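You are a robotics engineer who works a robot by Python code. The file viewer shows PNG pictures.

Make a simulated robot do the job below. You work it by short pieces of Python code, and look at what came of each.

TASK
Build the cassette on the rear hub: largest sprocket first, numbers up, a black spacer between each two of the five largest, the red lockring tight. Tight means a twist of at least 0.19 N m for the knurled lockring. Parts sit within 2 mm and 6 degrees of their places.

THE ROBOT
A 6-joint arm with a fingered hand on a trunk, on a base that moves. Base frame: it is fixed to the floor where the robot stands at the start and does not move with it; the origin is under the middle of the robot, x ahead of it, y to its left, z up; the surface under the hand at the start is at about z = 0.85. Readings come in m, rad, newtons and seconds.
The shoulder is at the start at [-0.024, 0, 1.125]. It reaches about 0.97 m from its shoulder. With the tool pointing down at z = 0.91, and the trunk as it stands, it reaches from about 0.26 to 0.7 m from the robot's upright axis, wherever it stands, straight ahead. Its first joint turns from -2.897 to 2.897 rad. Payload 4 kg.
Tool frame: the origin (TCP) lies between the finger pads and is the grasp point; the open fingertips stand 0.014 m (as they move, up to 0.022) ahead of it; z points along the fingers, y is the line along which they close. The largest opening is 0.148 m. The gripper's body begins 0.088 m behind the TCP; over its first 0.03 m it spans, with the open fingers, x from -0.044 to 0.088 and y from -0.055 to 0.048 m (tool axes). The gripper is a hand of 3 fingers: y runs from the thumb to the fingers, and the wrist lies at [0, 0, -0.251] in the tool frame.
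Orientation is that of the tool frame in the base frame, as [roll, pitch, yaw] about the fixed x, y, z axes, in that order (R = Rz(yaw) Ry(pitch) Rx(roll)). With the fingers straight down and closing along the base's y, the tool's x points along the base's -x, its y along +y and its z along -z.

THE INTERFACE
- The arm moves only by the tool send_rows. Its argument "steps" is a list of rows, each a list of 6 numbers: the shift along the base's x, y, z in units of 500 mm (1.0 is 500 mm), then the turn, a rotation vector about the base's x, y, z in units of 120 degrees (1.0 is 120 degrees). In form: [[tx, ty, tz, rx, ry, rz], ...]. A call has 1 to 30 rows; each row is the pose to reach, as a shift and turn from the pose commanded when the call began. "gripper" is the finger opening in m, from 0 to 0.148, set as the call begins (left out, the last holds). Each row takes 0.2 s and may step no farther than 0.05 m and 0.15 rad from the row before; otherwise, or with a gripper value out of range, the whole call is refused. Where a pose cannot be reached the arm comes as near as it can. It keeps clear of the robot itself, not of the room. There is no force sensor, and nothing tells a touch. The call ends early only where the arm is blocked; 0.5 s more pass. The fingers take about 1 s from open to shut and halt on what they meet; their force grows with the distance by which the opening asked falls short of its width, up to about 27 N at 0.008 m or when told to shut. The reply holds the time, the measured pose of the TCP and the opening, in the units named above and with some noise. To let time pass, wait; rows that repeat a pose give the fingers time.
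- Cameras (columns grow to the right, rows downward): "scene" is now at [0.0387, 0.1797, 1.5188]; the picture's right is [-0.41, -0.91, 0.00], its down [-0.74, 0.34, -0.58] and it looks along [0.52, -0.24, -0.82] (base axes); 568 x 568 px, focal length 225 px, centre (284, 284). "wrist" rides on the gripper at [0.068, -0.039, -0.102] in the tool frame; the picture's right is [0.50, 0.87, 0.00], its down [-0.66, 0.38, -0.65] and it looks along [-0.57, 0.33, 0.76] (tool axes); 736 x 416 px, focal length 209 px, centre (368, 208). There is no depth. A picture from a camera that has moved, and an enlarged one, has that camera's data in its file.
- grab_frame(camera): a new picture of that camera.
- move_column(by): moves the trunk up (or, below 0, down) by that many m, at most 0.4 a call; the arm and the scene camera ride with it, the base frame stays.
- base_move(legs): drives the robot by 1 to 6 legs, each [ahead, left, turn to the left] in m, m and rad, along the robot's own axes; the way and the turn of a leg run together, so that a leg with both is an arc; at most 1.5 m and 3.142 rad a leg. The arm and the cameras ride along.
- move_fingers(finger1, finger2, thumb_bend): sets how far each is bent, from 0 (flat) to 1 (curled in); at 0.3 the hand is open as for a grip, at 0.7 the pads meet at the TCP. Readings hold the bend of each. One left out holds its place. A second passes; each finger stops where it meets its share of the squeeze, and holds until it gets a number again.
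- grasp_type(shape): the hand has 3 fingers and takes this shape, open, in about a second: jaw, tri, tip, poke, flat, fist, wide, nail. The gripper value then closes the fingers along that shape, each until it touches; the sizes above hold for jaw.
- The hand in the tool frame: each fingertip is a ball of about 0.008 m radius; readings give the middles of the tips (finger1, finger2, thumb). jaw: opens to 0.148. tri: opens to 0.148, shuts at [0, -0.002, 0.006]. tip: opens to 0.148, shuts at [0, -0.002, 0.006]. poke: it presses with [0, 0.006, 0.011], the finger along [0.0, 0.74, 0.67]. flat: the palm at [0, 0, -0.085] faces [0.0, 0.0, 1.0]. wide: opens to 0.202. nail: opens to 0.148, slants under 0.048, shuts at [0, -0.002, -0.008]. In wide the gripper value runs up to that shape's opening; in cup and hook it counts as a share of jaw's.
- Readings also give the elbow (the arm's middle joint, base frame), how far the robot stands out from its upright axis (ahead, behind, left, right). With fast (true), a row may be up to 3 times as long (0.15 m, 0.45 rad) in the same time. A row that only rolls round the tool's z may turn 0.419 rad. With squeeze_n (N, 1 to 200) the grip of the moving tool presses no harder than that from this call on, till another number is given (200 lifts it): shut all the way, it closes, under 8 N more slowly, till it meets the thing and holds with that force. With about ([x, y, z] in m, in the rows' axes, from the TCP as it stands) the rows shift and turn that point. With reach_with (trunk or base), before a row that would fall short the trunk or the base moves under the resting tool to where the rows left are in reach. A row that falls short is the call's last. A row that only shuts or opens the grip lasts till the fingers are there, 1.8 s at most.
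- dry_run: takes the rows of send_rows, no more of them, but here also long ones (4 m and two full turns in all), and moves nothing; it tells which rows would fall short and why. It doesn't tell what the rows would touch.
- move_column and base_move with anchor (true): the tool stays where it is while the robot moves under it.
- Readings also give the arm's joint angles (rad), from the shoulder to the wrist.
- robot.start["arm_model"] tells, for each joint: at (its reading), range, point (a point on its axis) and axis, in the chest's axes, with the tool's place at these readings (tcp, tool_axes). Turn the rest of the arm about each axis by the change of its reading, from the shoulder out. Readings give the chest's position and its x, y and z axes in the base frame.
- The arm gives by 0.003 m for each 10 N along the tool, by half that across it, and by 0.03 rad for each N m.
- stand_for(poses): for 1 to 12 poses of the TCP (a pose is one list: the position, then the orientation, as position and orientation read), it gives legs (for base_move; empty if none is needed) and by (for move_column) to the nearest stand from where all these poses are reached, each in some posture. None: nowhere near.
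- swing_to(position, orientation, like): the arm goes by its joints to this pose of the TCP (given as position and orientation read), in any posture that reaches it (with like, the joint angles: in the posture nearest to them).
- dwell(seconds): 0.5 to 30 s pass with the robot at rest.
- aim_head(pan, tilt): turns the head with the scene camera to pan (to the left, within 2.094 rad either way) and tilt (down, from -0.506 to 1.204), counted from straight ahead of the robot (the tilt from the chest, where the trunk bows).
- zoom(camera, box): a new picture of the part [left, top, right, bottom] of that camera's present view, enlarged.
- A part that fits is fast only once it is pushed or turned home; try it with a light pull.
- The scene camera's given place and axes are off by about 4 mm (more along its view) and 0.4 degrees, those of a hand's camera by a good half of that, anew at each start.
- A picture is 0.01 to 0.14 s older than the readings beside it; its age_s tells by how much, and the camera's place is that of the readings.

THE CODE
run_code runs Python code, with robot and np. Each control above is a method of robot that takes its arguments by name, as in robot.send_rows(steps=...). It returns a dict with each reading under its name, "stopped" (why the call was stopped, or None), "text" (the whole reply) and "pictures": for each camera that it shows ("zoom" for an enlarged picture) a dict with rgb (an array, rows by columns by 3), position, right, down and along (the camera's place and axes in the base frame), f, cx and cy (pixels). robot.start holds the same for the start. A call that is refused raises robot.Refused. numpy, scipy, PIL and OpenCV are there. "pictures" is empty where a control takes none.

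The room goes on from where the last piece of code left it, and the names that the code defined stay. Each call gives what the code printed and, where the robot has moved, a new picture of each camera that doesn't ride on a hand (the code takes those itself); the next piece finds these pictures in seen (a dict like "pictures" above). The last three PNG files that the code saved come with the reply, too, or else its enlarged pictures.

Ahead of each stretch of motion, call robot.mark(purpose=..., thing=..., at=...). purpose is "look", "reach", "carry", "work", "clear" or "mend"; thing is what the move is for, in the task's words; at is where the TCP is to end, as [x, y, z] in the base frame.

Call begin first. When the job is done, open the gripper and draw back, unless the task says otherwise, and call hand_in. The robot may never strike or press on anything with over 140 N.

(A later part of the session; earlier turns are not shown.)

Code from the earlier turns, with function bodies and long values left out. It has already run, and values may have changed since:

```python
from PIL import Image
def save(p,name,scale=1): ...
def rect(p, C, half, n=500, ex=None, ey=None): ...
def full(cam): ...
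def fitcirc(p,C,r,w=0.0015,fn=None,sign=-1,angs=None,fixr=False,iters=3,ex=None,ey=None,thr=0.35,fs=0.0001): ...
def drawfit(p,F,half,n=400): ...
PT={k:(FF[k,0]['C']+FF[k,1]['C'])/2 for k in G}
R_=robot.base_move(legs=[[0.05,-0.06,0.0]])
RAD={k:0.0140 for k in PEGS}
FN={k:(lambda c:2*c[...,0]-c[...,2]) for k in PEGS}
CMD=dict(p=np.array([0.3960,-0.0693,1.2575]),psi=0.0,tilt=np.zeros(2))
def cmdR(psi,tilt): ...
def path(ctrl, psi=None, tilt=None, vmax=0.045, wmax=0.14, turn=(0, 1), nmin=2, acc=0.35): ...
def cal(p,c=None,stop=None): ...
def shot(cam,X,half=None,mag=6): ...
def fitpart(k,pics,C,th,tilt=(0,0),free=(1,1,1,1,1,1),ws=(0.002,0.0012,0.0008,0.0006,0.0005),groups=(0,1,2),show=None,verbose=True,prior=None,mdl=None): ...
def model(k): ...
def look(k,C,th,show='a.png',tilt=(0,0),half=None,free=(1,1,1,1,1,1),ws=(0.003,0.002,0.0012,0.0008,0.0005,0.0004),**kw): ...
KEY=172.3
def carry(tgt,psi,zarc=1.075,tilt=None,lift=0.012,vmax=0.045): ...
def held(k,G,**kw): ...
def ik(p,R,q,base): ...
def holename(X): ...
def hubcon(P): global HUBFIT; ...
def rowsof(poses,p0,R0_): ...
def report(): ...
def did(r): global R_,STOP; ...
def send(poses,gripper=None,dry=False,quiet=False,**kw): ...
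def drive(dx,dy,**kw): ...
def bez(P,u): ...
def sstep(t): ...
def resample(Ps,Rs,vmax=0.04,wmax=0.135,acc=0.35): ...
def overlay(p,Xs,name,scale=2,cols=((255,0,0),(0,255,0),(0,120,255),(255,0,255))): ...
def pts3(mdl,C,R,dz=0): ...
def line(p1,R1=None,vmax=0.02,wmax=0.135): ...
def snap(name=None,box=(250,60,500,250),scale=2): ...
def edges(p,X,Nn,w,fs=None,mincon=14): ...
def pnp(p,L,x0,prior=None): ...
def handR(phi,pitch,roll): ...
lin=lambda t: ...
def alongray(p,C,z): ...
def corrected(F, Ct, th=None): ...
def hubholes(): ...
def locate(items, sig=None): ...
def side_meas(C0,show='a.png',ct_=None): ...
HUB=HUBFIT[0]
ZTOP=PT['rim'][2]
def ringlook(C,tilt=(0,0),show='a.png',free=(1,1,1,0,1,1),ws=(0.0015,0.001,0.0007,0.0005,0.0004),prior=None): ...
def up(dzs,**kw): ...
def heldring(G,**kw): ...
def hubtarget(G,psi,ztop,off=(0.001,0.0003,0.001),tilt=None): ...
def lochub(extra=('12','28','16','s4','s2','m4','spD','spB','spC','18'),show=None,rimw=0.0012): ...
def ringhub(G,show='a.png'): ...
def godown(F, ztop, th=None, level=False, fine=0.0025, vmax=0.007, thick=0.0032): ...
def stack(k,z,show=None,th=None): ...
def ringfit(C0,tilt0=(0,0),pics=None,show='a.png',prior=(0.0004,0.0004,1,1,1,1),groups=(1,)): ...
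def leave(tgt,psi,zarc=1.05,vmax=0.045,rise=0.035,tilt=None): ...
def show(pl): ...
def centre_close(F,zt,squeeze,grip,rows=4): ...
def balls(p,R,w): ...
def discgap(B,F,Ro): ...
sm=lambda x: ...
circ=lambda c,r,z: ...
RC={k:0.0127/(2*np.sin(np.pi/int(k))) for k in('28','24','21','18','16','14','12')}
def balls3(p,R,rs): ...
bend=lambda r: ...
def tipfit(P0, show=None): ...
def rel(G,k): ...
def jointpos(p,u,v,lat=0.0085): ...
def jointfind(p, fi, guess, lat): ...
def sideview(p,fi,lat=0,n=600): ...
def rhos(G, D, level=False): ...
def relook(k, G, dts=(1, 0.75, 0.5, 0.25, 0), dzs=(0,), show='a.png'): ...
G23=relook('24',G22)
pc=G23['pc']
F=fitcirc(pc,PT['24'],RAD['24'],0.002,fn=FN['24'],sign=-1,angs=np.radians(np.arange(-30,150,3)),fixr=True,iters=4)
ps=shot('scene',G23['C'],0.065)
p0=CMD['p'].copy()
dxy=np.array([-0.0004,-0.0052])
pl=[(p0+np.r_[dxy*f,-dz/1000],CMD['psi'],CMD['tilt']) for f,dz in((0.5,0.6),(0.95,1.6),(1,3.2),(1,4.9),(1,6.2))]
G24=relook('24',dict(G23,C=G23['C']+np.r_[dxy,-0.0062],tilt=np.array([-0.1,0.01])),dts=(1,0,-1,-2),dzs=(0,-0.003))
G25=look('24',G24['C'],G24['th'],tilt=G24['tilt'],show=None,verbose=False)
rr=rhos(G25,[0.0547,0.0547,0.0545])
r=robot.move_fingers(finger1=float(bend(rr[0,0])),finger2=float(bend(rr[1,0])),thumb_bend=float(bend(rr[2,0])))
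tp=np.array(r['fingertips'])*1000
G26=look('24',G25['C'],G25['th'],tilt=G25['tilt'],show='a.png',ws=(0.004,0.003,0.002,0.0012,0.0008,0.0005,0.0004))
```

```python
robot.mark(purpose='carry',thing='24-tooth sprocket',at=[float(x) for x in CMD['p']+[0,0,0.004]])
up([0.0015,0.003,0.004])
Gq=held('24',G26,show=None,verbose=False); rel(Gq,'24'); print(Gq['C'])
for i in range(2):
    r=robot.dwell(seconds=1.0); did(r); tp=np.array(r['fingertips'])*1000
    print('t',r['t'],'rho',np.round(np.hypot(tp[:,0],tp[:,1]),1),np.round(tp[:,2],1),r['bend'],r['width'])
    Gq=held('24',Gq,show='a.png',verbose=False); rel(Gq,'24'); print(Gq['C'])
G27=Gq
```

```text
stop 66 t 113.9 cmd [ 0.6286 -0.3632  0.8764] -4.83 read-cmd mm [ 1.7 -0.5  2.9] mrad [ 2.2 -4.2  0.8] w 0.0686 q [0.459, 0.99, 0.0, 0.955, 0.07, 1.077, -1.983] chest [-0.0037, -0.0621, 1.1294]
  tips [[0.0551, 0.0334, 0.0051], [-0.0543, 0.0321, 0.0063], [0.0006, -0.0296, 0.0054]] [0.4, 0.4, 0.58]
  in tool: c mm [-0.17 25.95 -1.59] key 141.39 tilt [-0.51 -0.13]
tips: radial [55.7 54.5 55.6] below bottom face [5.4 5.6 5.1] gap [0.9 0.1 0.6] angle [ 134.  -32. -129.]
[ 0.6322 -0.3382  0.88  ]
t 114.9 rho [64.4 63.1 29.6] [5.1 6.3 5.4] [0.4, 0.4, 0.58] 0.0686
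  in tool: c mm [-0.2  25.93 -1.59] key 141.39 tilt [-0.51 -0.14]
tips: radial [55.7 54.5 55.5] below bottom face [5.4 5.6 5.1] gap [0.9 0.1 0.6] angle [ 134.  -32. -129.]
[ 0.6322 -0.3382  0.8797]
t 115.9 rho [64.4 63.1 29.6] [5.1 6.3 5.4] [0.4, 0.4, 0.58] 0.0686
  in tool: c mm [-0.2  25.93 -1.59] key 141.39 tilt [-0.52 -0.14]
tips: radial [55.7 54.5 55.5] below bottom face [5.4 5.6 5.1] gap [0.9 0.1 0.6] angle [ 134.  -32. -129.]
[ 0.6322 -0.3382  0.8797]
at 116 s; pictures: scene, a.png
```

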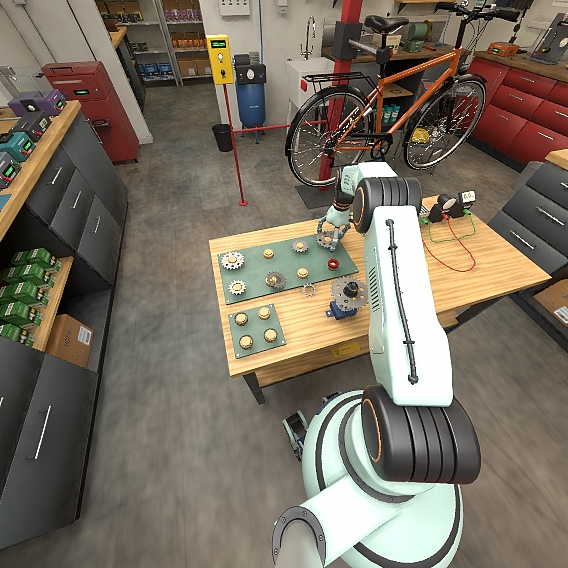

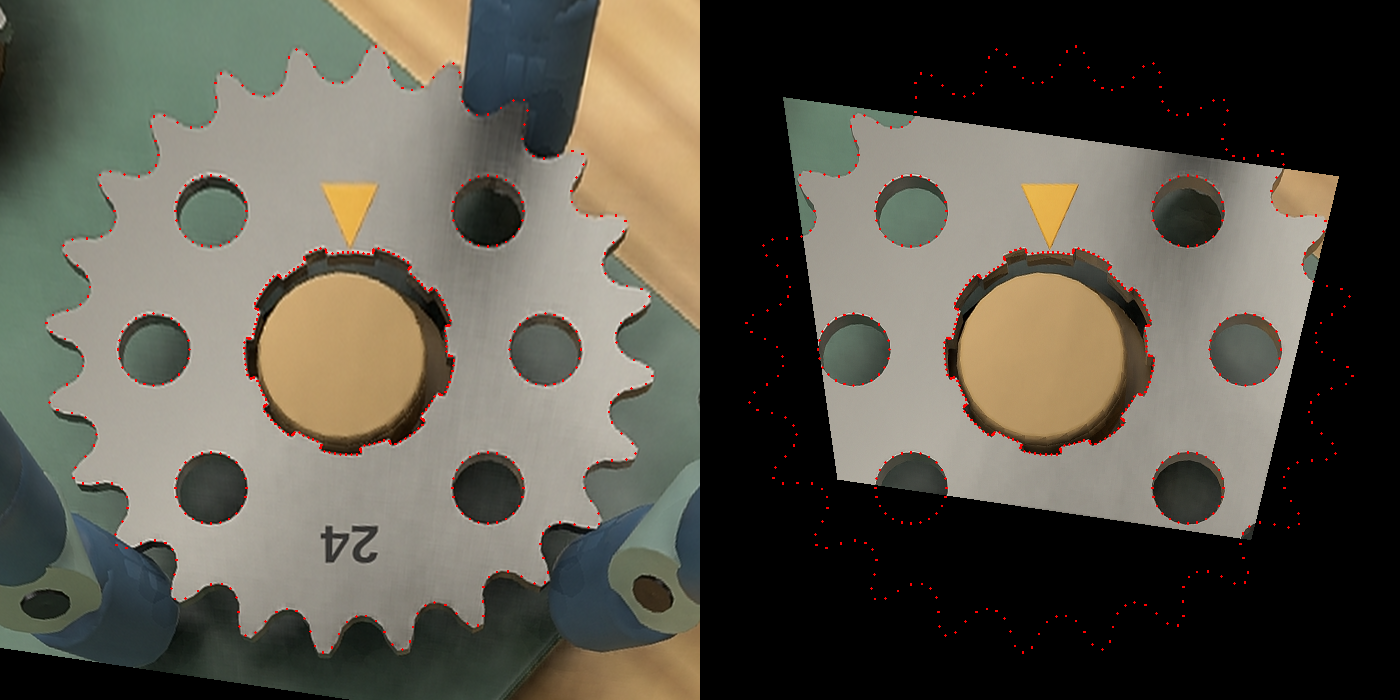

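```python
def psihub(G,near):
    a=np.degrees(np.arctan2(G['Rt'][1,0],G['Rt'][0,0])); p=KEY-180+a
    return p+360*np.round((near-p)/360)
def leveltilt(G,psi):
    n=cmdR(psi,(0,0))@G['Rt'][:,2]; return np.array([n[1],-n[0]])
def tipsnow(): return np.array(R_['fingertips'])
def hubclear(pl,G,Ro,zs):
    # least gap of fingertips and held part to the freehub/axle (r 17, top 1.002) on a path
    g1=[];g2=[]
    for p,a_,tl in pl:
        R=cmdR(a_,tl); B=p+tipsnow()@R.T; C=p+R@G['ct']
        g1.append(np.hypot(np.maximum(np.linalg.norm(B[:,:2]-HUB,axis=1)-0.017,0),np.maximum(B[:,2]-1.002,0)).min()-0.009)
        d=np.linalg.norm(C[:2]-HUB); g2.append(np.hypot(max(d-0.017-Ro,0),max(C[2]-0.005-1.002,0)) if d>0.008 else 1)
    return np.round(np.array(g1)*1000),np.round(np.array(g2)*1000)
ph=psihub(G27,-230); tl=leveltilt(G27,ph); print(ph,np.degrees(tl))
tgt=hubtarget(G27,ph,0.9995,off=(0.001,0.0003,0.0012),tilt=tl)
pl=carry(tgt,ph,zarc=1.055,tilt=tl,lift=0.010,vmax=0.03); show(pl); print(hubclear(pl,G27,0.052,0))
send(pl[:30],dry=True)
```

```text
-226.3058018736638 [0.4681 0.2565]
32 0.629 -0.363 0.880 -4 r0.322 | 0.629 -0.363 0.886 -4 r0.322 | 0.628 -0.363 0.898 -5 r0.322 | 0.625 -0.361 0.917 -11 r0.319 | 0.620 -0.358 0.937 -20 r0.313 | 0.614 -0.354 0.953 -28 r0.305 | 0.607 -0.350 0.967 -36 r0.297 | 0.599 -0.346 0.979 -44 r0.288 | 0.591 -0.341 0.989 -53 r0.278 | 0.582 -0.336 0.999 -61 r0.269 | 0.573 -0.331 1.007 -69 r0.259 | 0.565 -0.325 1.014 -78 r0.248 | 0.555 -0.320 1.021 -86 r0.238 | 0.546 -0.315 1.027 -94 r0.227 | 0.537 -0.309 1.032 -102 r0.216 | 0.527 -0.303 1.037 -111 r0.205 | 0.518 -0.298 1.041 -119 r0.194 | 0.508 -0.292 1.044 -127 r0.183 | 0.498 -0.286 1.047 -135 r0.171 | 0.487 -0.280 1.050 -144 r0.159 | 0.477 -0.274 1.052 -152 r0.147 | 0.466 -0.267 1.053 -160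 r0.135 | 0.455 -0.261 1.054 -169 r0.122 | 0.443 -0.254 1.055 -177 r0.109 | 0.431 -0.247 1.055 -185 r0.095 | 0.418 -0.239 1.055 -193 r0.081 | 0.404 -0.231 1.053 -202 r0.066 | 0.389 -0.222 1.051 -210 r0.050 | 0.372 -0.212 1.045 -218 r0.034 | 0.359 -0.204 1.025 -226 r0.025 | 0.357 -0.203 1.006 -226 r0.025 | 0.357 -0.203 0.997 -226 r0.025
(array([233., 233., 233., 232., 230., 228., 227., 226., 225., 225., 212., 199., 186., 174., 163., 152., 142., 133., 125., 117., 110., 103.,  91.,  73.,  56.,
        43.,  36.,  34.,  32.,  31.,  29.,  29.]), array([ 245.,  245.,  245.,  245.,  242.,  239.,  234.,  229.,  223.,  216.,  209.,  201.,  193.,  184.,  175.,  165.,  155.,  144.,  133.,  121.,  109.,
         96.,   83.,   71.,   60.,   51.,   48.,   45.,   39., 1000., 1000., 1000.]))
every row is in reach
fingertips at the last pose, as now bent (base frame): [[0.374, -0.267, 1.021], [0.299, -0.186, 1.022], [0.382, -0.183, 1.021]]
at 116 s; pictures: scene
```

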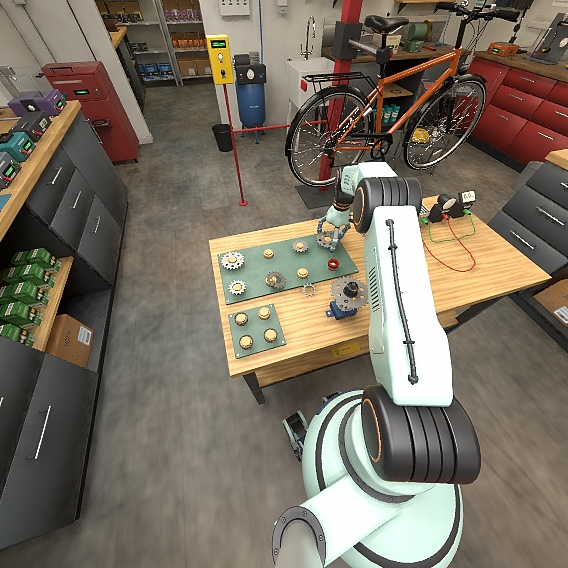

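```python
def carry2(tgt,psi,tilt,zarc=1.05,lift=0.005,vmax=0.03,turn=(0.015,0.96),wmax=0.149,pre=1):
    p=CMD['p'].copy(); sv=dict(CMD)
    pr=[(p+[0,0,lift*(i+1)/pre],CMD['psi'],CMD['tilt']) for i in range(pre)]
    CMD['p']=pr[-1][0]; tgt=np.array(tgt,float); mid=p*0.55+tgt*0.45
    pl=path([p+[0,0,0.03],[*(p*0.93+tgt*0.07)[:2],p[2]+0.09],[mid[0],mid[1],zarc+0.005],[tgt[0],tgt[1],zarc],[tgt[0],tgt[1],tgt[2]+0.022],tgt],psi=psi,tilt=tilt,turn=turn,vmax=vmax,wmax=wmax)
    CMD.update(sv); return pr+pl
tgt=hubtarget(G27,ph,1.000,off=(0.001,0.0003,0.0012),tilt=tl)
pl=carry2(tgt,ph,tl); show(pl); g=hubclear(pl,G27,0.052,0); print(g[0].min(),g[1].min())
assert len(pl)<=30 and g[1].min()>15
robot.mark(purpose='carry',thing='24-tooth sprocket',at=[float(x) for x in tgt])
send(pl)
G28_=held('24',G27,show='a.png'); rel(G28_,'24')
ps=shot('scene',np.r_[HUB,1.0],0.09); save(ps,'b.png',1.5); save(cal(dict(full('wrist'),cam='wrist')),'c.png',2)
```

```text
30 0.629 -0.363 0.881 -4 r0.322 | 0.628 -0.363 0.893 -6 r0.322 | 0.624 -0.361 0.912 -12 r0.317 | 0.618 -0.357 0.931 -21 r0.310 | 0.610 -0.352 0.947 -29 r0.301 | 0.601 -0.347 0.960 -37 r0.291 | 0.593 -0.342 0.972 -46 r0.281 | 0.584 -0.337 0.982 -54 r0.271 | 0.575 -0.332 0.991 -63 r0.261 | 0.566 -0.326 1.000 -71 r0.250 | 0.557 -0.321 1.007 -80 r0.240 | 0.548 -0.316 1.014 -88 r0.229 | 0.539 -0.310 1.021 -96 r0.218 | 0.529 -0.305 1.026 -105 r0.207 | 0.519 -0.299 1.031 -113 r0.196 | 0.509 -0.293 1.035 -122 r0.185 | 0.499 -0.287 1.039 -130 r0.173 | 0.489 -0.281 1.042 -138 r0.161 | 0.478 -0.275 1.045 -147 r0.149 | 0.467 -0.268 1.047 -155 r0.136 | 0.456 -0.261 1.048 -164 r0.123 | 0.444 -0.254 1.049 -172 r0.110 | 0.432 -0.247 1.050 -181 r0.096 | 0.419 -0.240 1.049 -189 r0.082 | 0.406 -0.232 1.048 -197 r0.067 | 0.391 -0.223 1.046 -206 r0.051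 | 0.375 -0.213 1.040 -214 r0.036 | 0.360 -0.205 1.025 -223 r0.026 | 0.357 -0.203 1.006 -226 r0.025 | 0.357 -0.203 0.997 -226 r0.025
26.0 35.0
stop 69 t 122.2 cmd [ 0.3573 -0.2032  0.9973] -226.31 read-cmd mm [1.9 0.9 0.5] mrad [-0.5 10.6 -0.7] w 0.0686 q [0.412, 0.072, 0.0, 2.232, 0.08, 0.731, 1.906] chest [-0.0036, -0.0622, 1.1294]
  tips [[0.0551, 0.0334, 0.0051], [-0.0543, 0.0321, 0.0063], [0.0006, -0.0296, 0.0054]] [0.4, 0.4, 0.58]
24 C [ 340.52 -221.03  999.01] th 172.35 tilt deg [-0.06  0.38] sd [0.02 0.   0.02 0.19 0.25 0.28]
    [(0, 153, 161, 0.049, 0.065), (1, 182, 216, 0.044, 0.067), (2, 128, 144, -0.02, 0.072)]
    [(0, 148, 161, 0.023, 0.03), (1, 32, 216, 0.03, 0.042), (2, 100, 144, -0.063, 0.068)]
  in tool: c mm [-0.16 25.77 -1.51] key 141.33 tilt [-0.53 -0.04]
tips: radial [55.7 54.6 55.4] below bottom face [5.3 5.5 5.1] gap [0.9 0.1 0.4] angle [ 133.  -32. -129.]
at 122 s; pictures: scene, a.png, b.png, c.png
```

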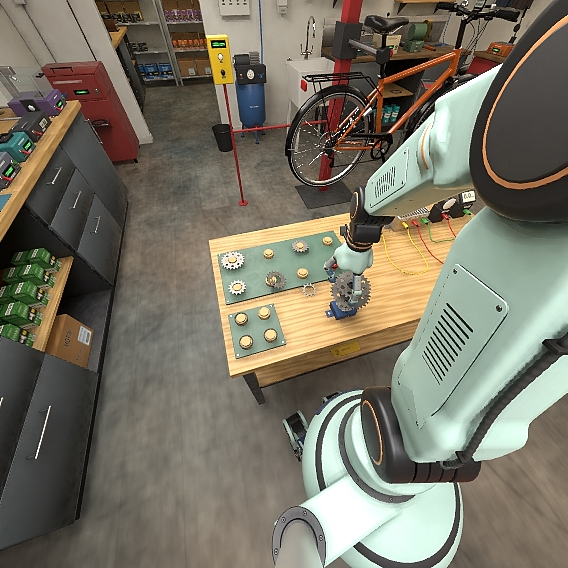

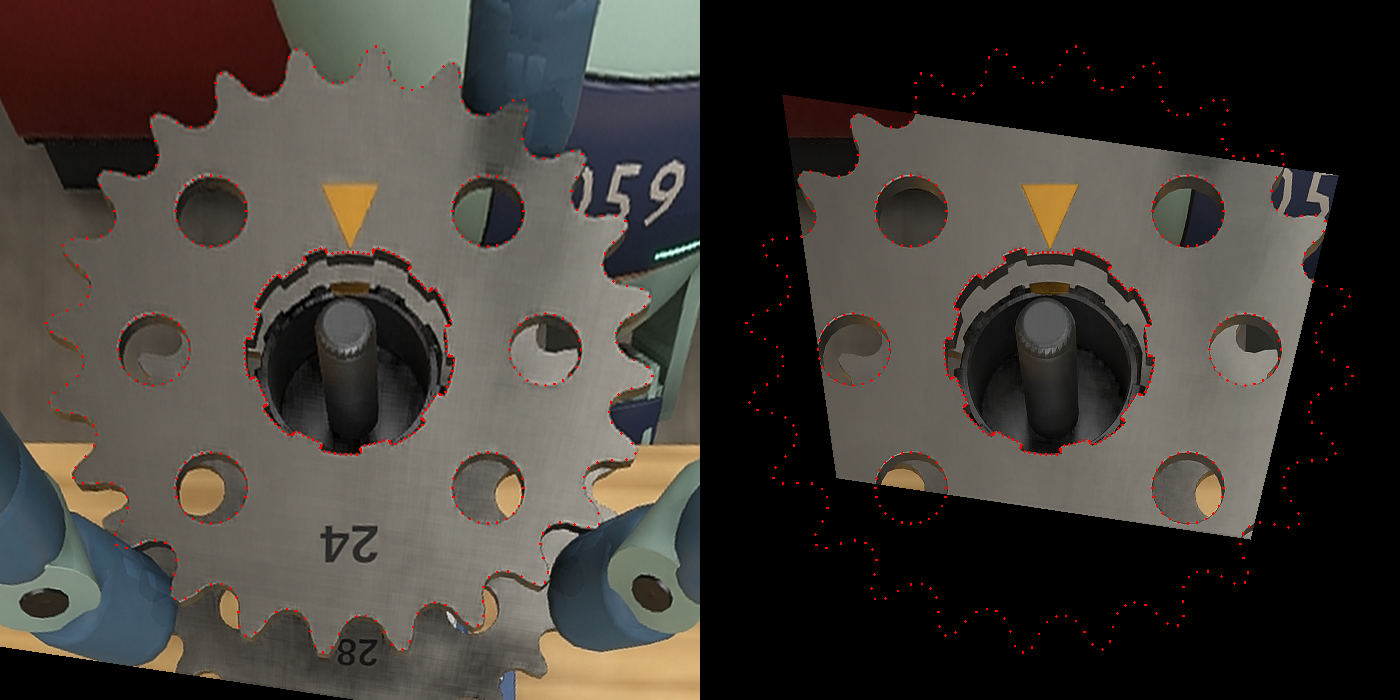

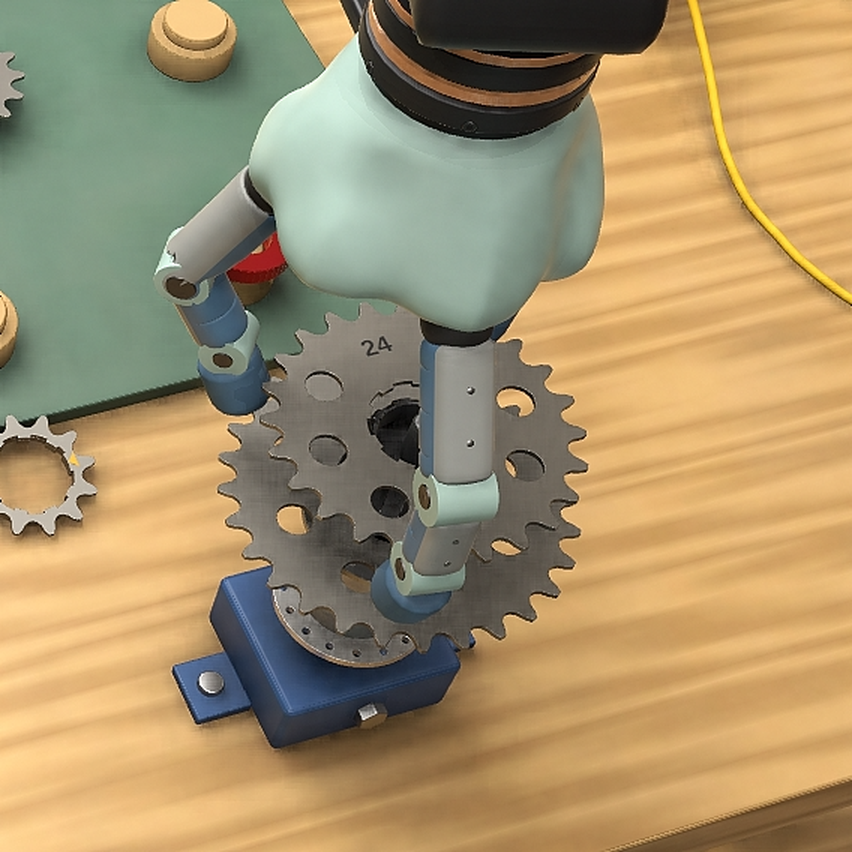

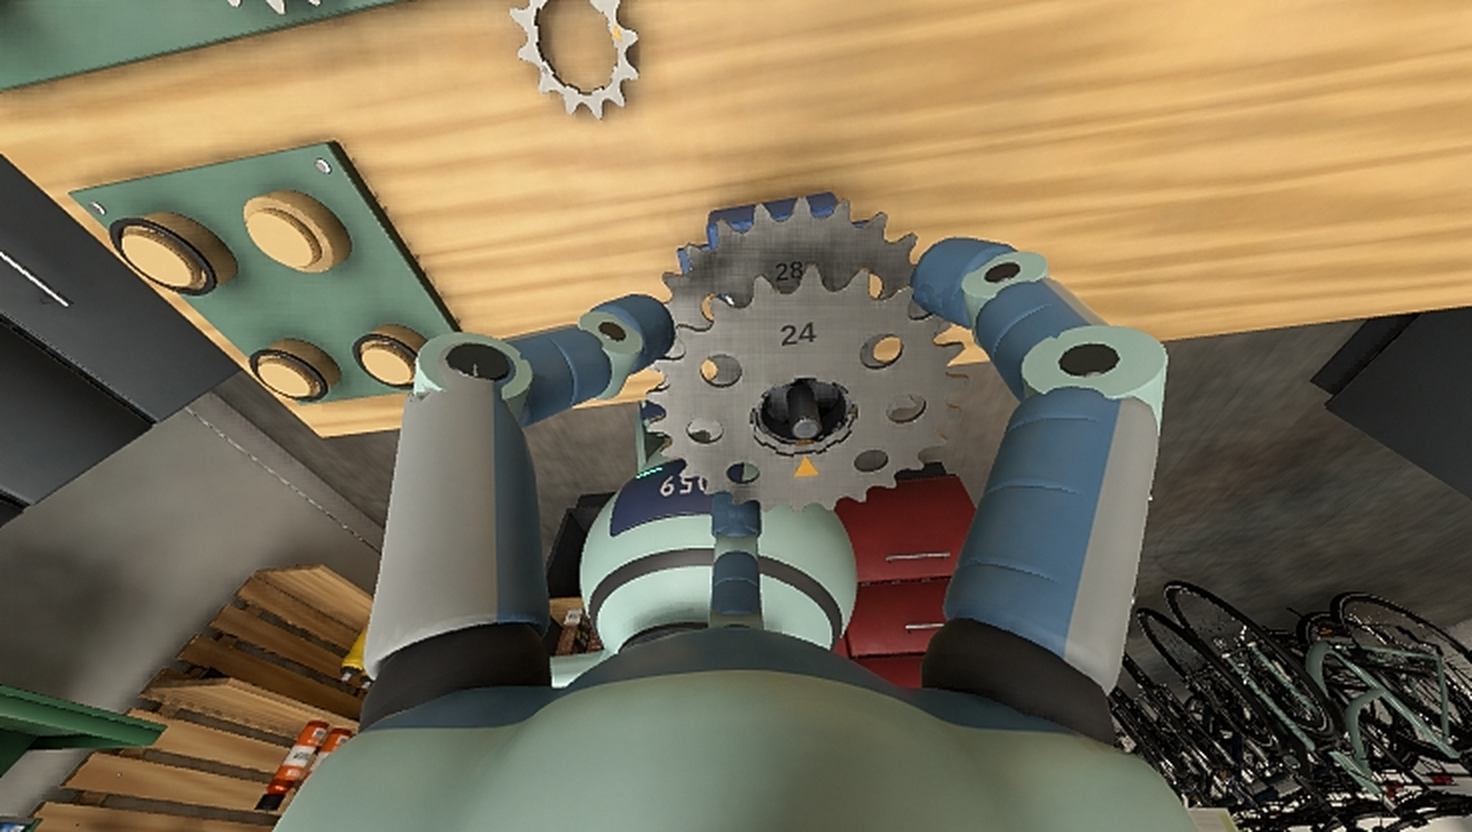

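```python
P=lochub(show='a.png')
Fh=held('24',G28_,show=None); print('off',(Fh['C'][:2]-HUB)*1000,Fh['C'][2],Fh['th'],np.degrees(Fh['tilt']))
ps=shot('scene',Fh['C'],0.07)
Fs=fitpart('24',[ps],Fh['C'],Fh['th'],Fh['tilt'],free=(1,1,0,1,0,0),groups=(1,2),ws=(0.002,0.0015,0.001,0.001)); print('scene off',(Fs['C'][:2]-HUB)*1000)
pw=shot('wrist',np.r_[HUB,0.9624],0.07)
F28w=fitpart('28',[pw],np.r_[HUB,0.9624],171.3,(0,0),groups=(1,2),ws=(0.001,0.0007,0.0005),show='b.png')
F28s=fitpart('28',[ps],np.r_[HUB,0.9624],171.3,(0,0),free=(1,1,0,1,0,0),groups=(1,2),ws=(0.0015,0.001,0.001))
a=np.linspace(0,6.283,120); circ=lambda c,r,z:np.c_[c[0]+r*np.cos(a),c[1]+r*np.sin(a),np.full(len(a),z)]
pc=shot('wrist',np.r_[HUB,0.996],0.022); overlay(pc,[circ(HUB,0.0145,ZTOP),circ(HUB,0.0157,ZTOP),circ(HUB,0.0044,1.0022)],'c.png')
```

```text
s2 spD spB spC nui [ 0.05 -0.15 -0.32  0.03 -2.74 -0.85] res [ 0.1  0.8 -0.4 -0.3 -0.3 -0.1  0.1 -0.4  0.4 -0.1]
axle 4.59 83 rim 78 0.15
nui [-0.5   0.35 -0.21  0.41 -2.1   1.08] res [ 0.   0.1  0.1 -0.2 -0.3 -0.4  0.2  0.3 -0.4 -1.3  0.2  1. ]
24 C [ 340.61 -220.24  999.34] th 172.24 tilt deg [-0.05  0.35] sd [0.02 0.   0.02 0.19 0.26 0.29]
    [(0, 154, 161, 0.048, 0.059), (1, 180, 216, 0.033, 0.069), (2, 129, 144, -0.026, 0.069)]
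    [(0, 148, 161, 0.026, 0.032), (1, 33, 216, 0.019, 0.039), (2, 98, 144, -0.065, 0.072)]
  in tool: c mm [-0.16 25.78 -1.51] key 141.32 tilt [-0.55 -0.07]
off [1.1595 0.4042] 0.9993422802289507 172.24061192210883 [-0.0453  0.3507]
24 C [ 340.84 -220.24  999.34] th 172.21 tilt deg [-0.05  0.35] sd [0.01 0.01 0.   0.36 0.   0.  ]
    [(1, 164, 216, 0.08, 0.117), (2, 114, 144, 0.029, 0.08)]
scene off [1.3973 0.4036]
28 C [ 339.19 -220.57  962.77] th 171.35 tilt deg [-0.09 -0.12] sd [0.03 0.02 0.05 0.41 0.79 0.92]
    [(1, 95, 252, 0.021, 0.129), (2, 44, 144, 0.052, 0.115)]
28 C [ 339.27 -220.55  962.4 ] th 171.26 tilt deg [0. 0.] sd [0.02 0.02 0.   0.47 0.   0.  ]
    [(1, 123, 252, 0.135, 0.184), (2, 48, 144, 0.047, 0.303)]
at 122 s; pictures: a.png, b.png, c.png
```

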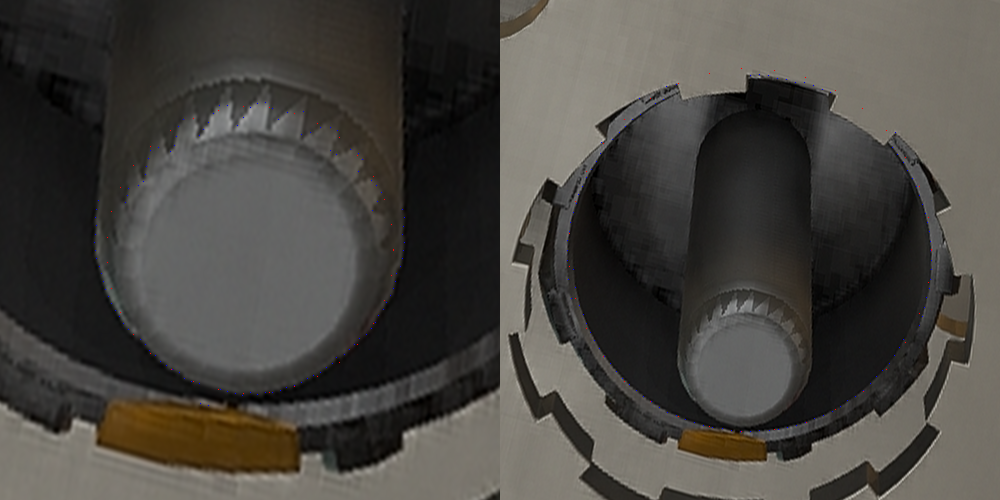

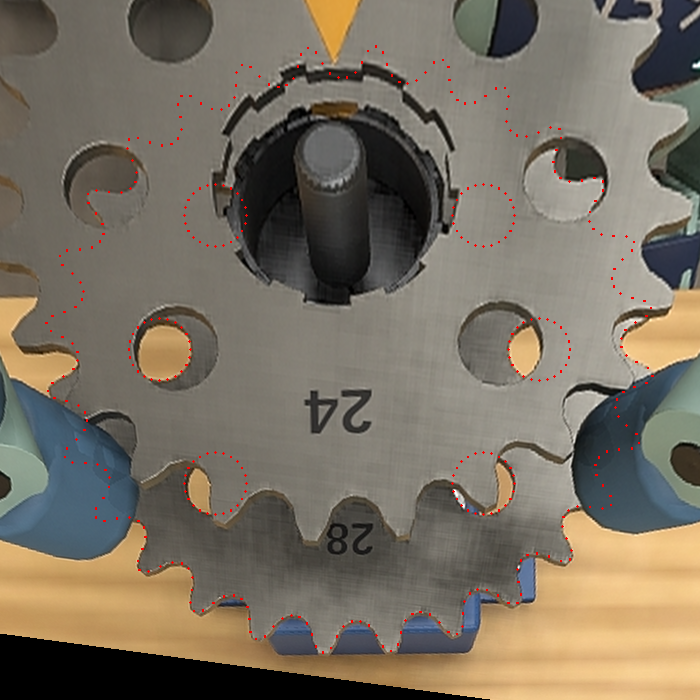

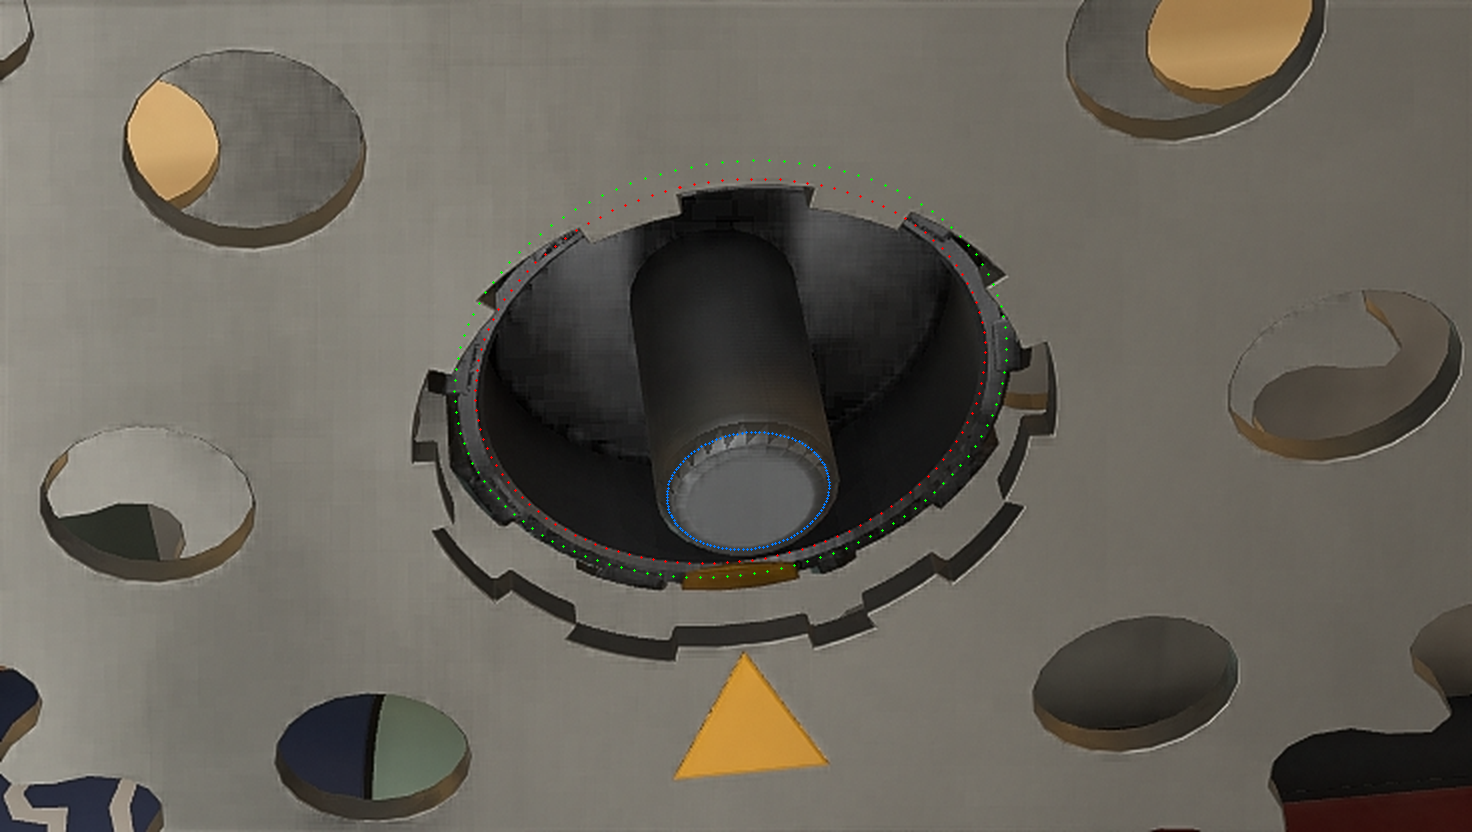

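```python
def moveto(F,ztop,th=KEY,level=True,n=2,bias=(0,0)):
    # commanded pose that puts the held part on the hub axis with its top face at ztop
    psi=CMD['psi']+(0 if th is None else (th-F['th']+180)%360-180); tilt=CMD['tilt']-(F['tilt'] if level else 0)
    dR=cmdR(psi,tilt)@CMD['R'].T; p=np.r_[HUB+np.array(bias),ztop]+dR@(CMD['p']-F['C'])
    return p,psi,tilt
def hubmeas(k,G,show=None):
    lochub(); F=held(k,G,show=show,verbose=False); ps=shot('scene',F['C'],RC[k]*1.4)
    Fs=fitpart(k,[ps],F['C'],F['th'],F['tilt'],free=(1,1,0,1,0,0),groups=(1,2),ws=(0.002,0.0015,0.001,0.001),verbose=False)
    print(k,'off',np.round((F['C'][:2]-HUB)*1000,2),'scene',np.round((Fs['C'][:2]-HUB)*1000,2),'top',round(F['C'][2]*1000,2),'key',round(F['th'],2),round(Fs['th'],2),'tilt',np.round(np.degrees(F['tilt']),2)); F['Cs']=Fs['C']
    return F
Fh['C'][:2]+=[0.0001,0]
p,ps_,tl=moveto(Fh,0.9962,th=172.3)
robot.mark(purpose='carry',thing='24-tooth sprocket',at=[float(x) for x in p])
send([(p+[0,0,0.0015],ps_,tl),(p,ps_,tl)])
Fh=hubmeas('24',Fh,show='a.png')
```

```text
stop 70 t 122.9 cmd [ 0.3561 -0.2036  0.9942] -226.25 read-cmd mm [1.  0.4 0.2] mrad [ 0.6  0.3 -2.9] w 0.0686 q [0.421, 0.072, 0.0, 2.246, 0.098, 0.709, 1.881] chest [-0.0037, -0.0621, 1.1294]
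  tips [[0.0551, 0.0334, 0.0051], [-0.0543, 0.0321, 0.0063], [0.0006, -0.0296, 0.0054]] [0.4, 0.4, 0.58]
s2 spD spB spC nui [-0.29 -0.31  0.02  1.39  0.16 -1.16] res [-0.1  0.3 -0.  -0.1 -0.3 -0.2  0.4 -0.1 -0.  -0.1]
axle 4.6 85 rim 80 0.14
nui [-0.28 -0.42  0.    1.26  0.2  -1.47] res [-0.   0.4 -0.1 -0.  -0.3 -0.1  0.3 -0.2 -0.2  0.7  0.1 -0.6]
  in tool: c mm [-0.16 25.78 -1.5 ] key 141.31 tilt [-0.54 -0.08]
24 off [ 0.16 -0.08] scene [-0.13 -0.02] top 995.69 key 172.36 172.23 tilt [ 0.2  -0.31]
at 123 s; pictures: scene, a.png
```

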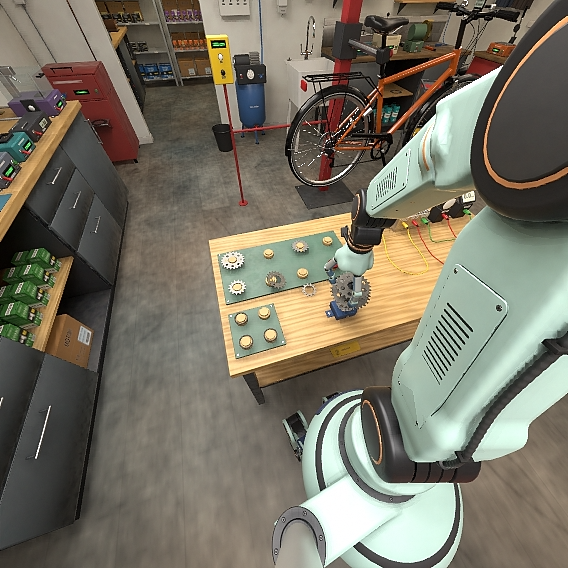

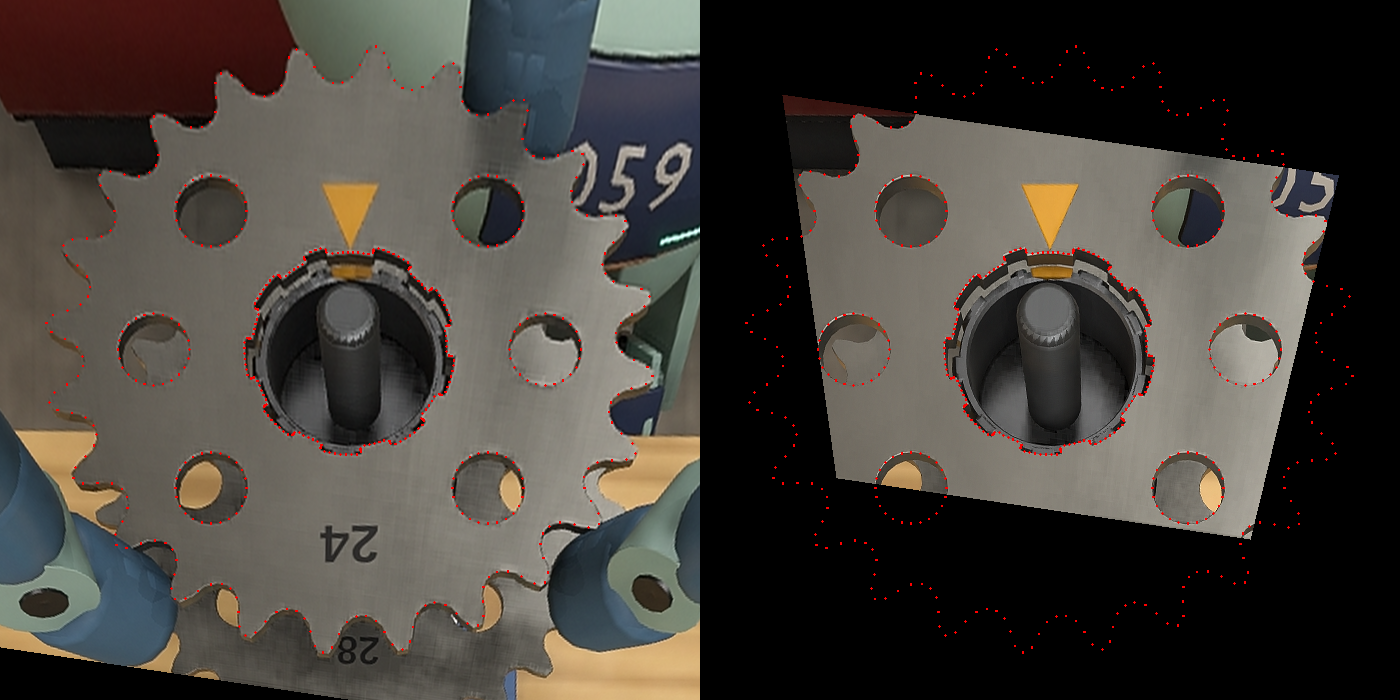

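```python
D=Fh['C'][2]-0.9790; fr=np.cumsum([1.3,1.5,1.8,2.4,3,3,2.3,1.3]); fr=fr/fr[-1]*D
robot.mark(purpose='carry',thing='24-tooth sprocket',at=[float(x) for x in CMD['p']-[0,0,D]])
up(list(-fr))
Fh=hubmeas('24',Fh,show='a.png'); rel(Fh,'24')
ps=shot('scene',np.r_[HUB,0.98],0.08); save(ps,'b.png',1.5)
```

```text
stop 71 t 124.7 cmd [ 0.3561 -0.2036  0.9776] -226.25 read-cmd mm [ 0.4 -0.3  1.5] mrad [ 0.6  0.3 -2.9] w 0.0686 q [0.419, 0.106, 0.0, 2.262, 0.103, 0.66, 1.876] chest [-0.0037, -0.0621, 1.1294]
  tips [[0.0551, 0.0334, 0.0051], [-0.0543, 0.0321, 0.0063], [0.0006, -0.0296, 0.0054]] [0.4, 0.4, 0.58]
s2 spD spB nui [-0.48 -0.54 -0.29  1.5  -2.77 -0.94] res [ 0.   0.1  0.2  0.1 -0.3 -0.2 -0.1 -0.2]
axle 4.39 76 rim 102 0.07
nui [-0.54 -0.73 -0.31  1.29 -2.53 -1.45] res [ 0.1  0.1  0.1  0.2 -0.3 -0.1 -1.8  2.7  0.7 -0.8]
  in tool: c mm [-0.29 25.85 -1.6 ] key 141.32 tilt [-0.43 -0.16]
24 off [0.02 0.  ] scene [ 0.21 -0.27] top 979.54 key 172.28 172.29 tilt [ 0.28 -0.23]
tips: radial [55.9 54.4 55.5] below bottom face [5.3 5.7 5.1] gap [1.  0.1 0.5] angle [ 134.  -32. -130.]
at 125 s; pictures: scene, a.png, b.png
```

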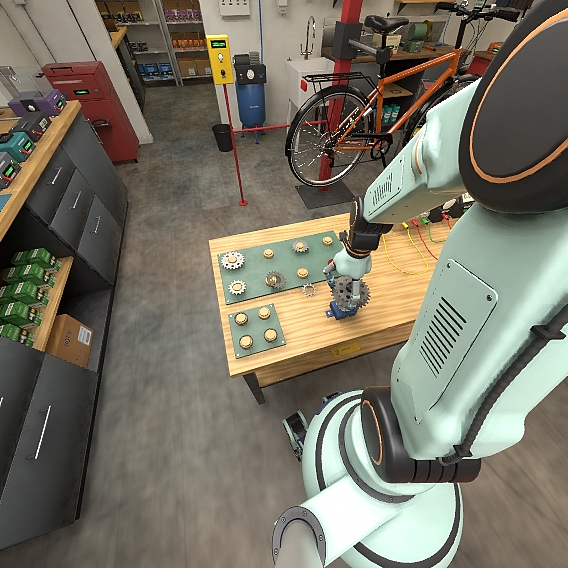

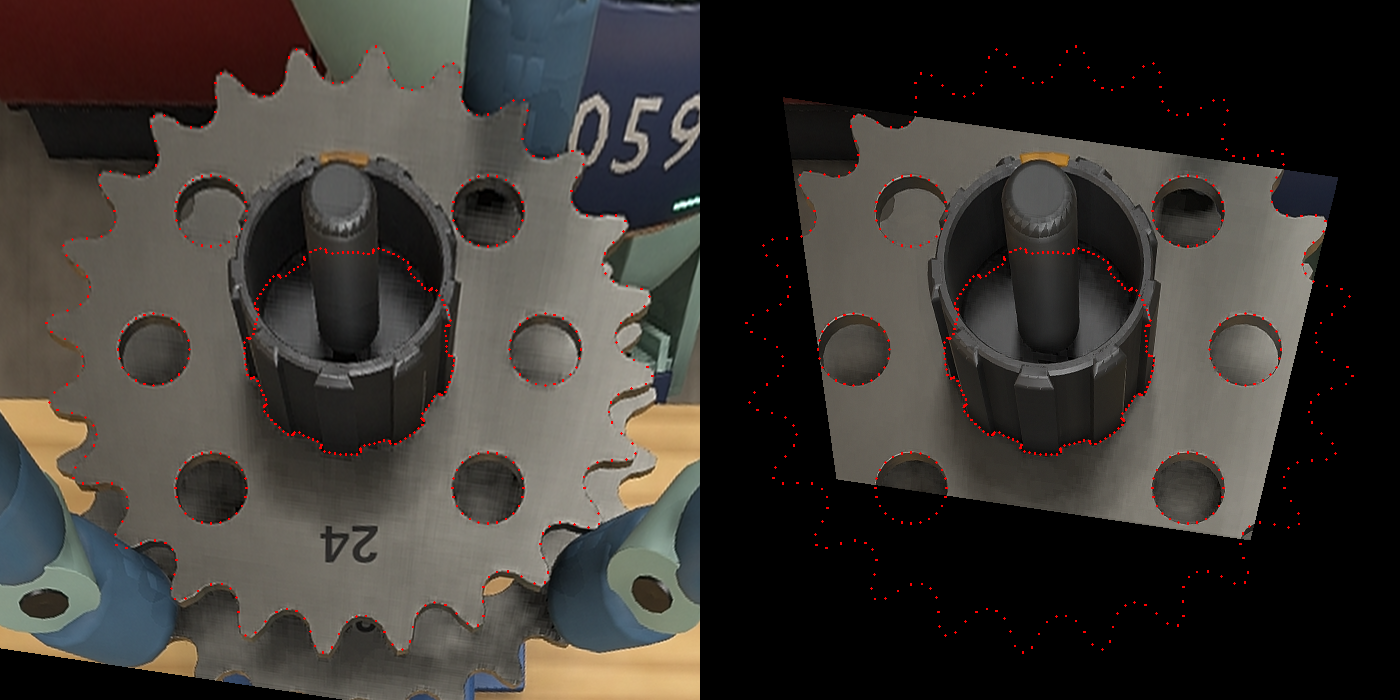

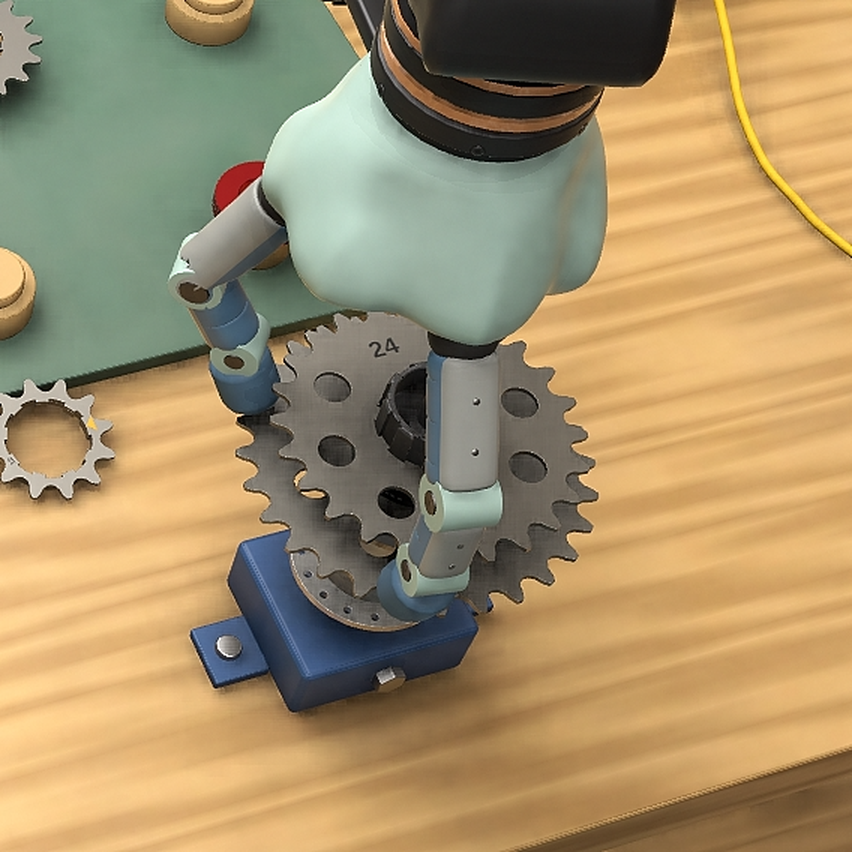

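```python
robot.mark(purpose='clear',thing='24-tooth sprocket',at=[float(x) for x in CMD['p']])
r=robot.move_fingers(finger1=float(bend(0.071)),finger2=float(bend(0.070)),thumb_bend=float(bend(0.041))); did(r); report()
lochub()
def seated(k,z,show='a.png',tilts=((0,0),),dzs=(0,)):
    best=None; m,nn,g=model(k); C=np.r_[HUB,z]
    pw=shot('wrist',C,RC[k]*1.3)
    for tl in tilts:
        for dz in dzs:
            try: F=fitpart(k,[pw],C+[0,0,dz],KEY,tl,groups=(1,2),prior=(0.0003,0.0003,1,0.03,1,1),ws=(0.003,0.002,0.0012,0.0008),verbose=False)
            except Exception: continue
            X=pts3((m,),F['C'],F['R']); Nn=np.c_[nn,np.zeros(len(nn))]@F['R'].T; ee,ok=edges(pw,X,Nn,0.0008); sc=(ok&(np.abs(ee)<0.00025)&(g>0)).sum()
            if best is None or sc>best[0]: best=(sc,F)
    print('score',best[0],(g>0).sum()); F=best[1]
    return fitpart(k,[pw],F['C'],F['th'],F['tilt'],groups=(1,2),ws=(0.0008,0.0005,0.0004),show=show)
F24=seated('24',0.9674,dzs=(0,0.003,0.006))
ps=shot('scene',np.r_[HUB,0.97],0.08); save(ps,'b.png',1.5)
```

```text
stop 72 t 126.0 cmd [ 0.3561 -0.2036  0.9776] -226.25 read-cmd mm [ 0.3 -0.3  1.8] mrad [ 0.6  0.3 -2.9] w 0.0822 q [0.419, 0.105, 0.0, 2.262, 0.103, 0.661, 1.878] chest [-0.0037, -0.0621, 1.1294]
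  tips [[0.0617, 0.0356, 0.0066], [-0.0603, 0.0349, 0.0066], [0.0005, -0.0408, 0.0046]] [0.36, 0.36, 0.51]
s2 spB nui [ 0.05 -0.38 -0.65  1.46 -2.99 -1.12] res [-0.2  0.4 -0.1 -0.4  0.2 -0.1]
axle 4.38 80 rim 75 0.13
nui [-0.48 -0.56 -0.36  1.38 -2.61 -1.02] res [ 0.   0.2 -0.1 -0.2  2.8  1.6 -0.6 -1. ]
score 299 360
24 C [ 339.09 -220.67  967.53] th 172.31 tilt deg [0.09 0.12] sd [0.02 0.01 0.03 0.29 0.49 0.48]
    [(1, 178, 216, 0.014, 0.053), (2, 119, 144, 0.003, 0.082)]
at 126 s; pictures: scene, a.png, b.png
```

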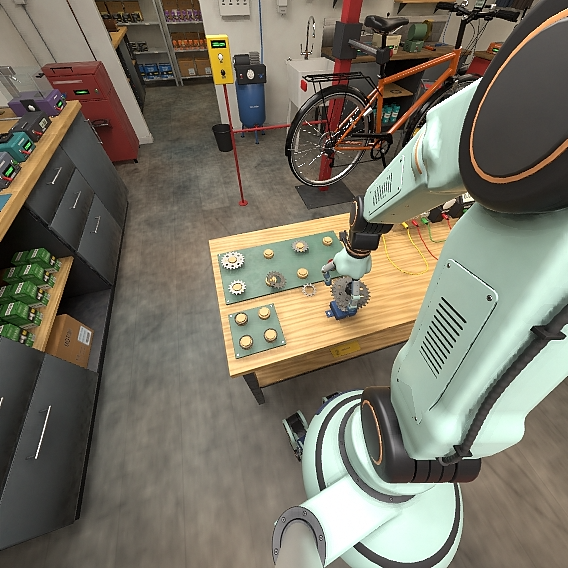

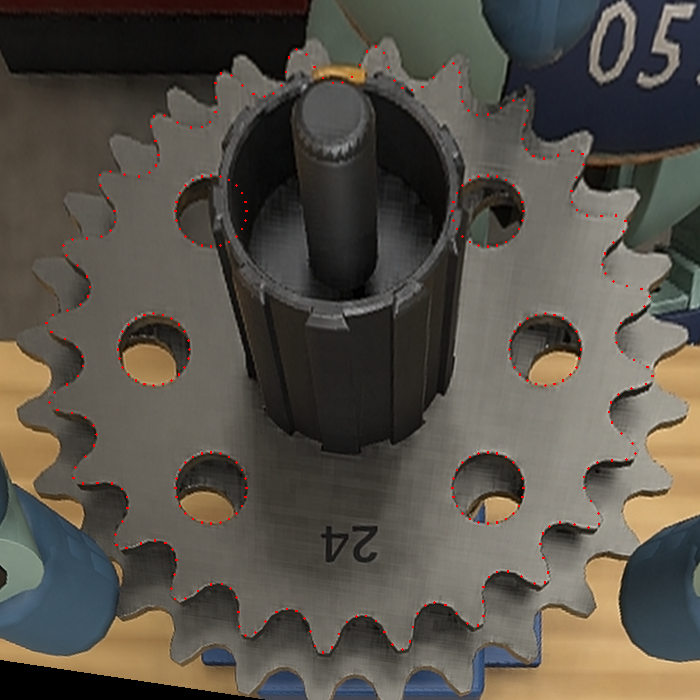

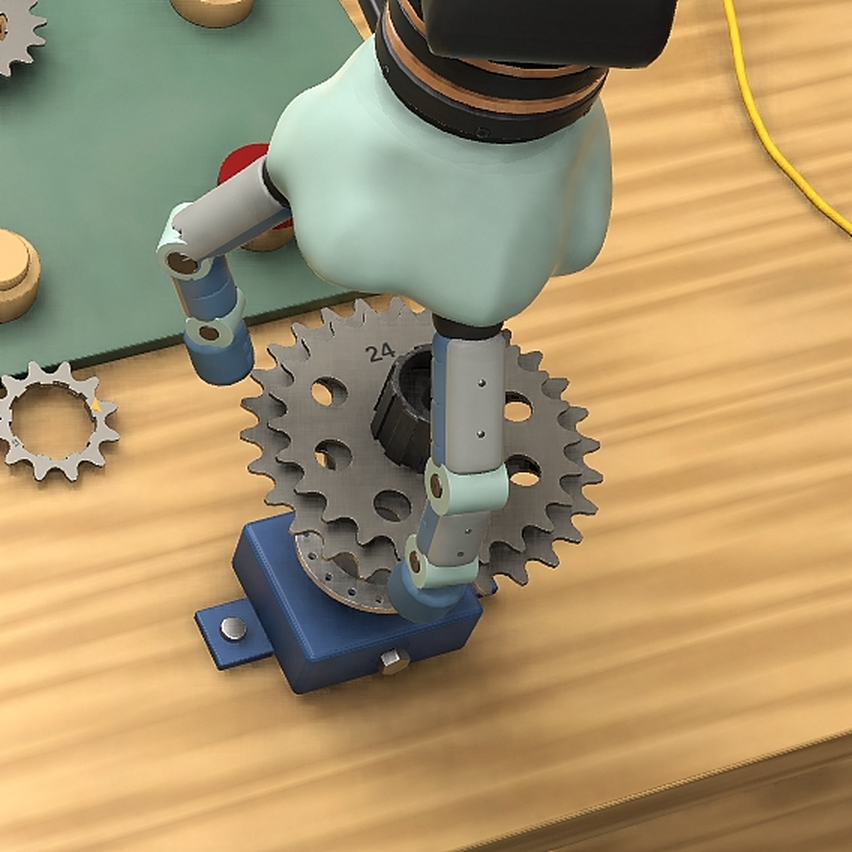

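```python
SEAT={'28':dict(C=np.array([0.33927,-0.22055,0.9624]),th=171.3),'24':dict(C=np.array([0.3391,-0.22067,0.9674]),th=172.3)}
Cs=np.array([0.3500,0.0353,0.8758]); psi=-200
tgt=Cs+np.array([-0.001,-0.0004,0.0043-0.0008])
pl=leave(tgt,psi,zarc=1.04,tilt=(0,0)); show(pl); send(pl,dry=True)
for p,a_,tl in pl[:8]:
    B=balls3(p,cmdR(a_,tl),[0.045,0.045,0.035]); print(np.round((np.linalg.norm(B[:,:2]-HUB,axis=1))*1000),np.round(B[:,2],3))
```

```text
11 0.356 -0.204 0.994 -226 r0.024 | 0.356 -0.201 1.025 -224 r0.026 | 0.355 -0.166 1.041 -222 r0.057 | 0.354 -0.125 1.034 -218 r0.097 | 0.353 -0.085 1.023 -214 r0.136 | 0.351 -0.046 1.007 -209 r0.175 | 0.350 -0.010 0.987 -205 r0.211 | 0.349 0.019 0.958 -202 r0.240 | 0.349 0.033 0.919 -200 r0.254 | 0.349 0.035 0.892 -200 r0.256 | 0.349 0.035 0.879 -200 r0.256
every row is in reach
fingertips at the last pose, as now bent (base frame): [[0.395, -0.019, 0.875], [0.281, 0.023, 0.875], [0.364, 0.073, 0.876]]
[38. 40. 59.] [0.988 0.988 0.988]
[37. 41. 61.] [1.019 1.019 1.019]
[32. 70. 90.] [1.035 1.035 1.035]
[ 62. 107. 128.] [1.028 1.028 1.028]
[101. 142. 168.] [1.016 1.017 1.017]
[140. 177. 207.] [1.001 1.001 1.001]
[177. 210. 243.] [0.981 0.981 0.981]
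[207. 236. 273.] [0.951 0.951 0.951]
at 126 s; pictures: scene
```

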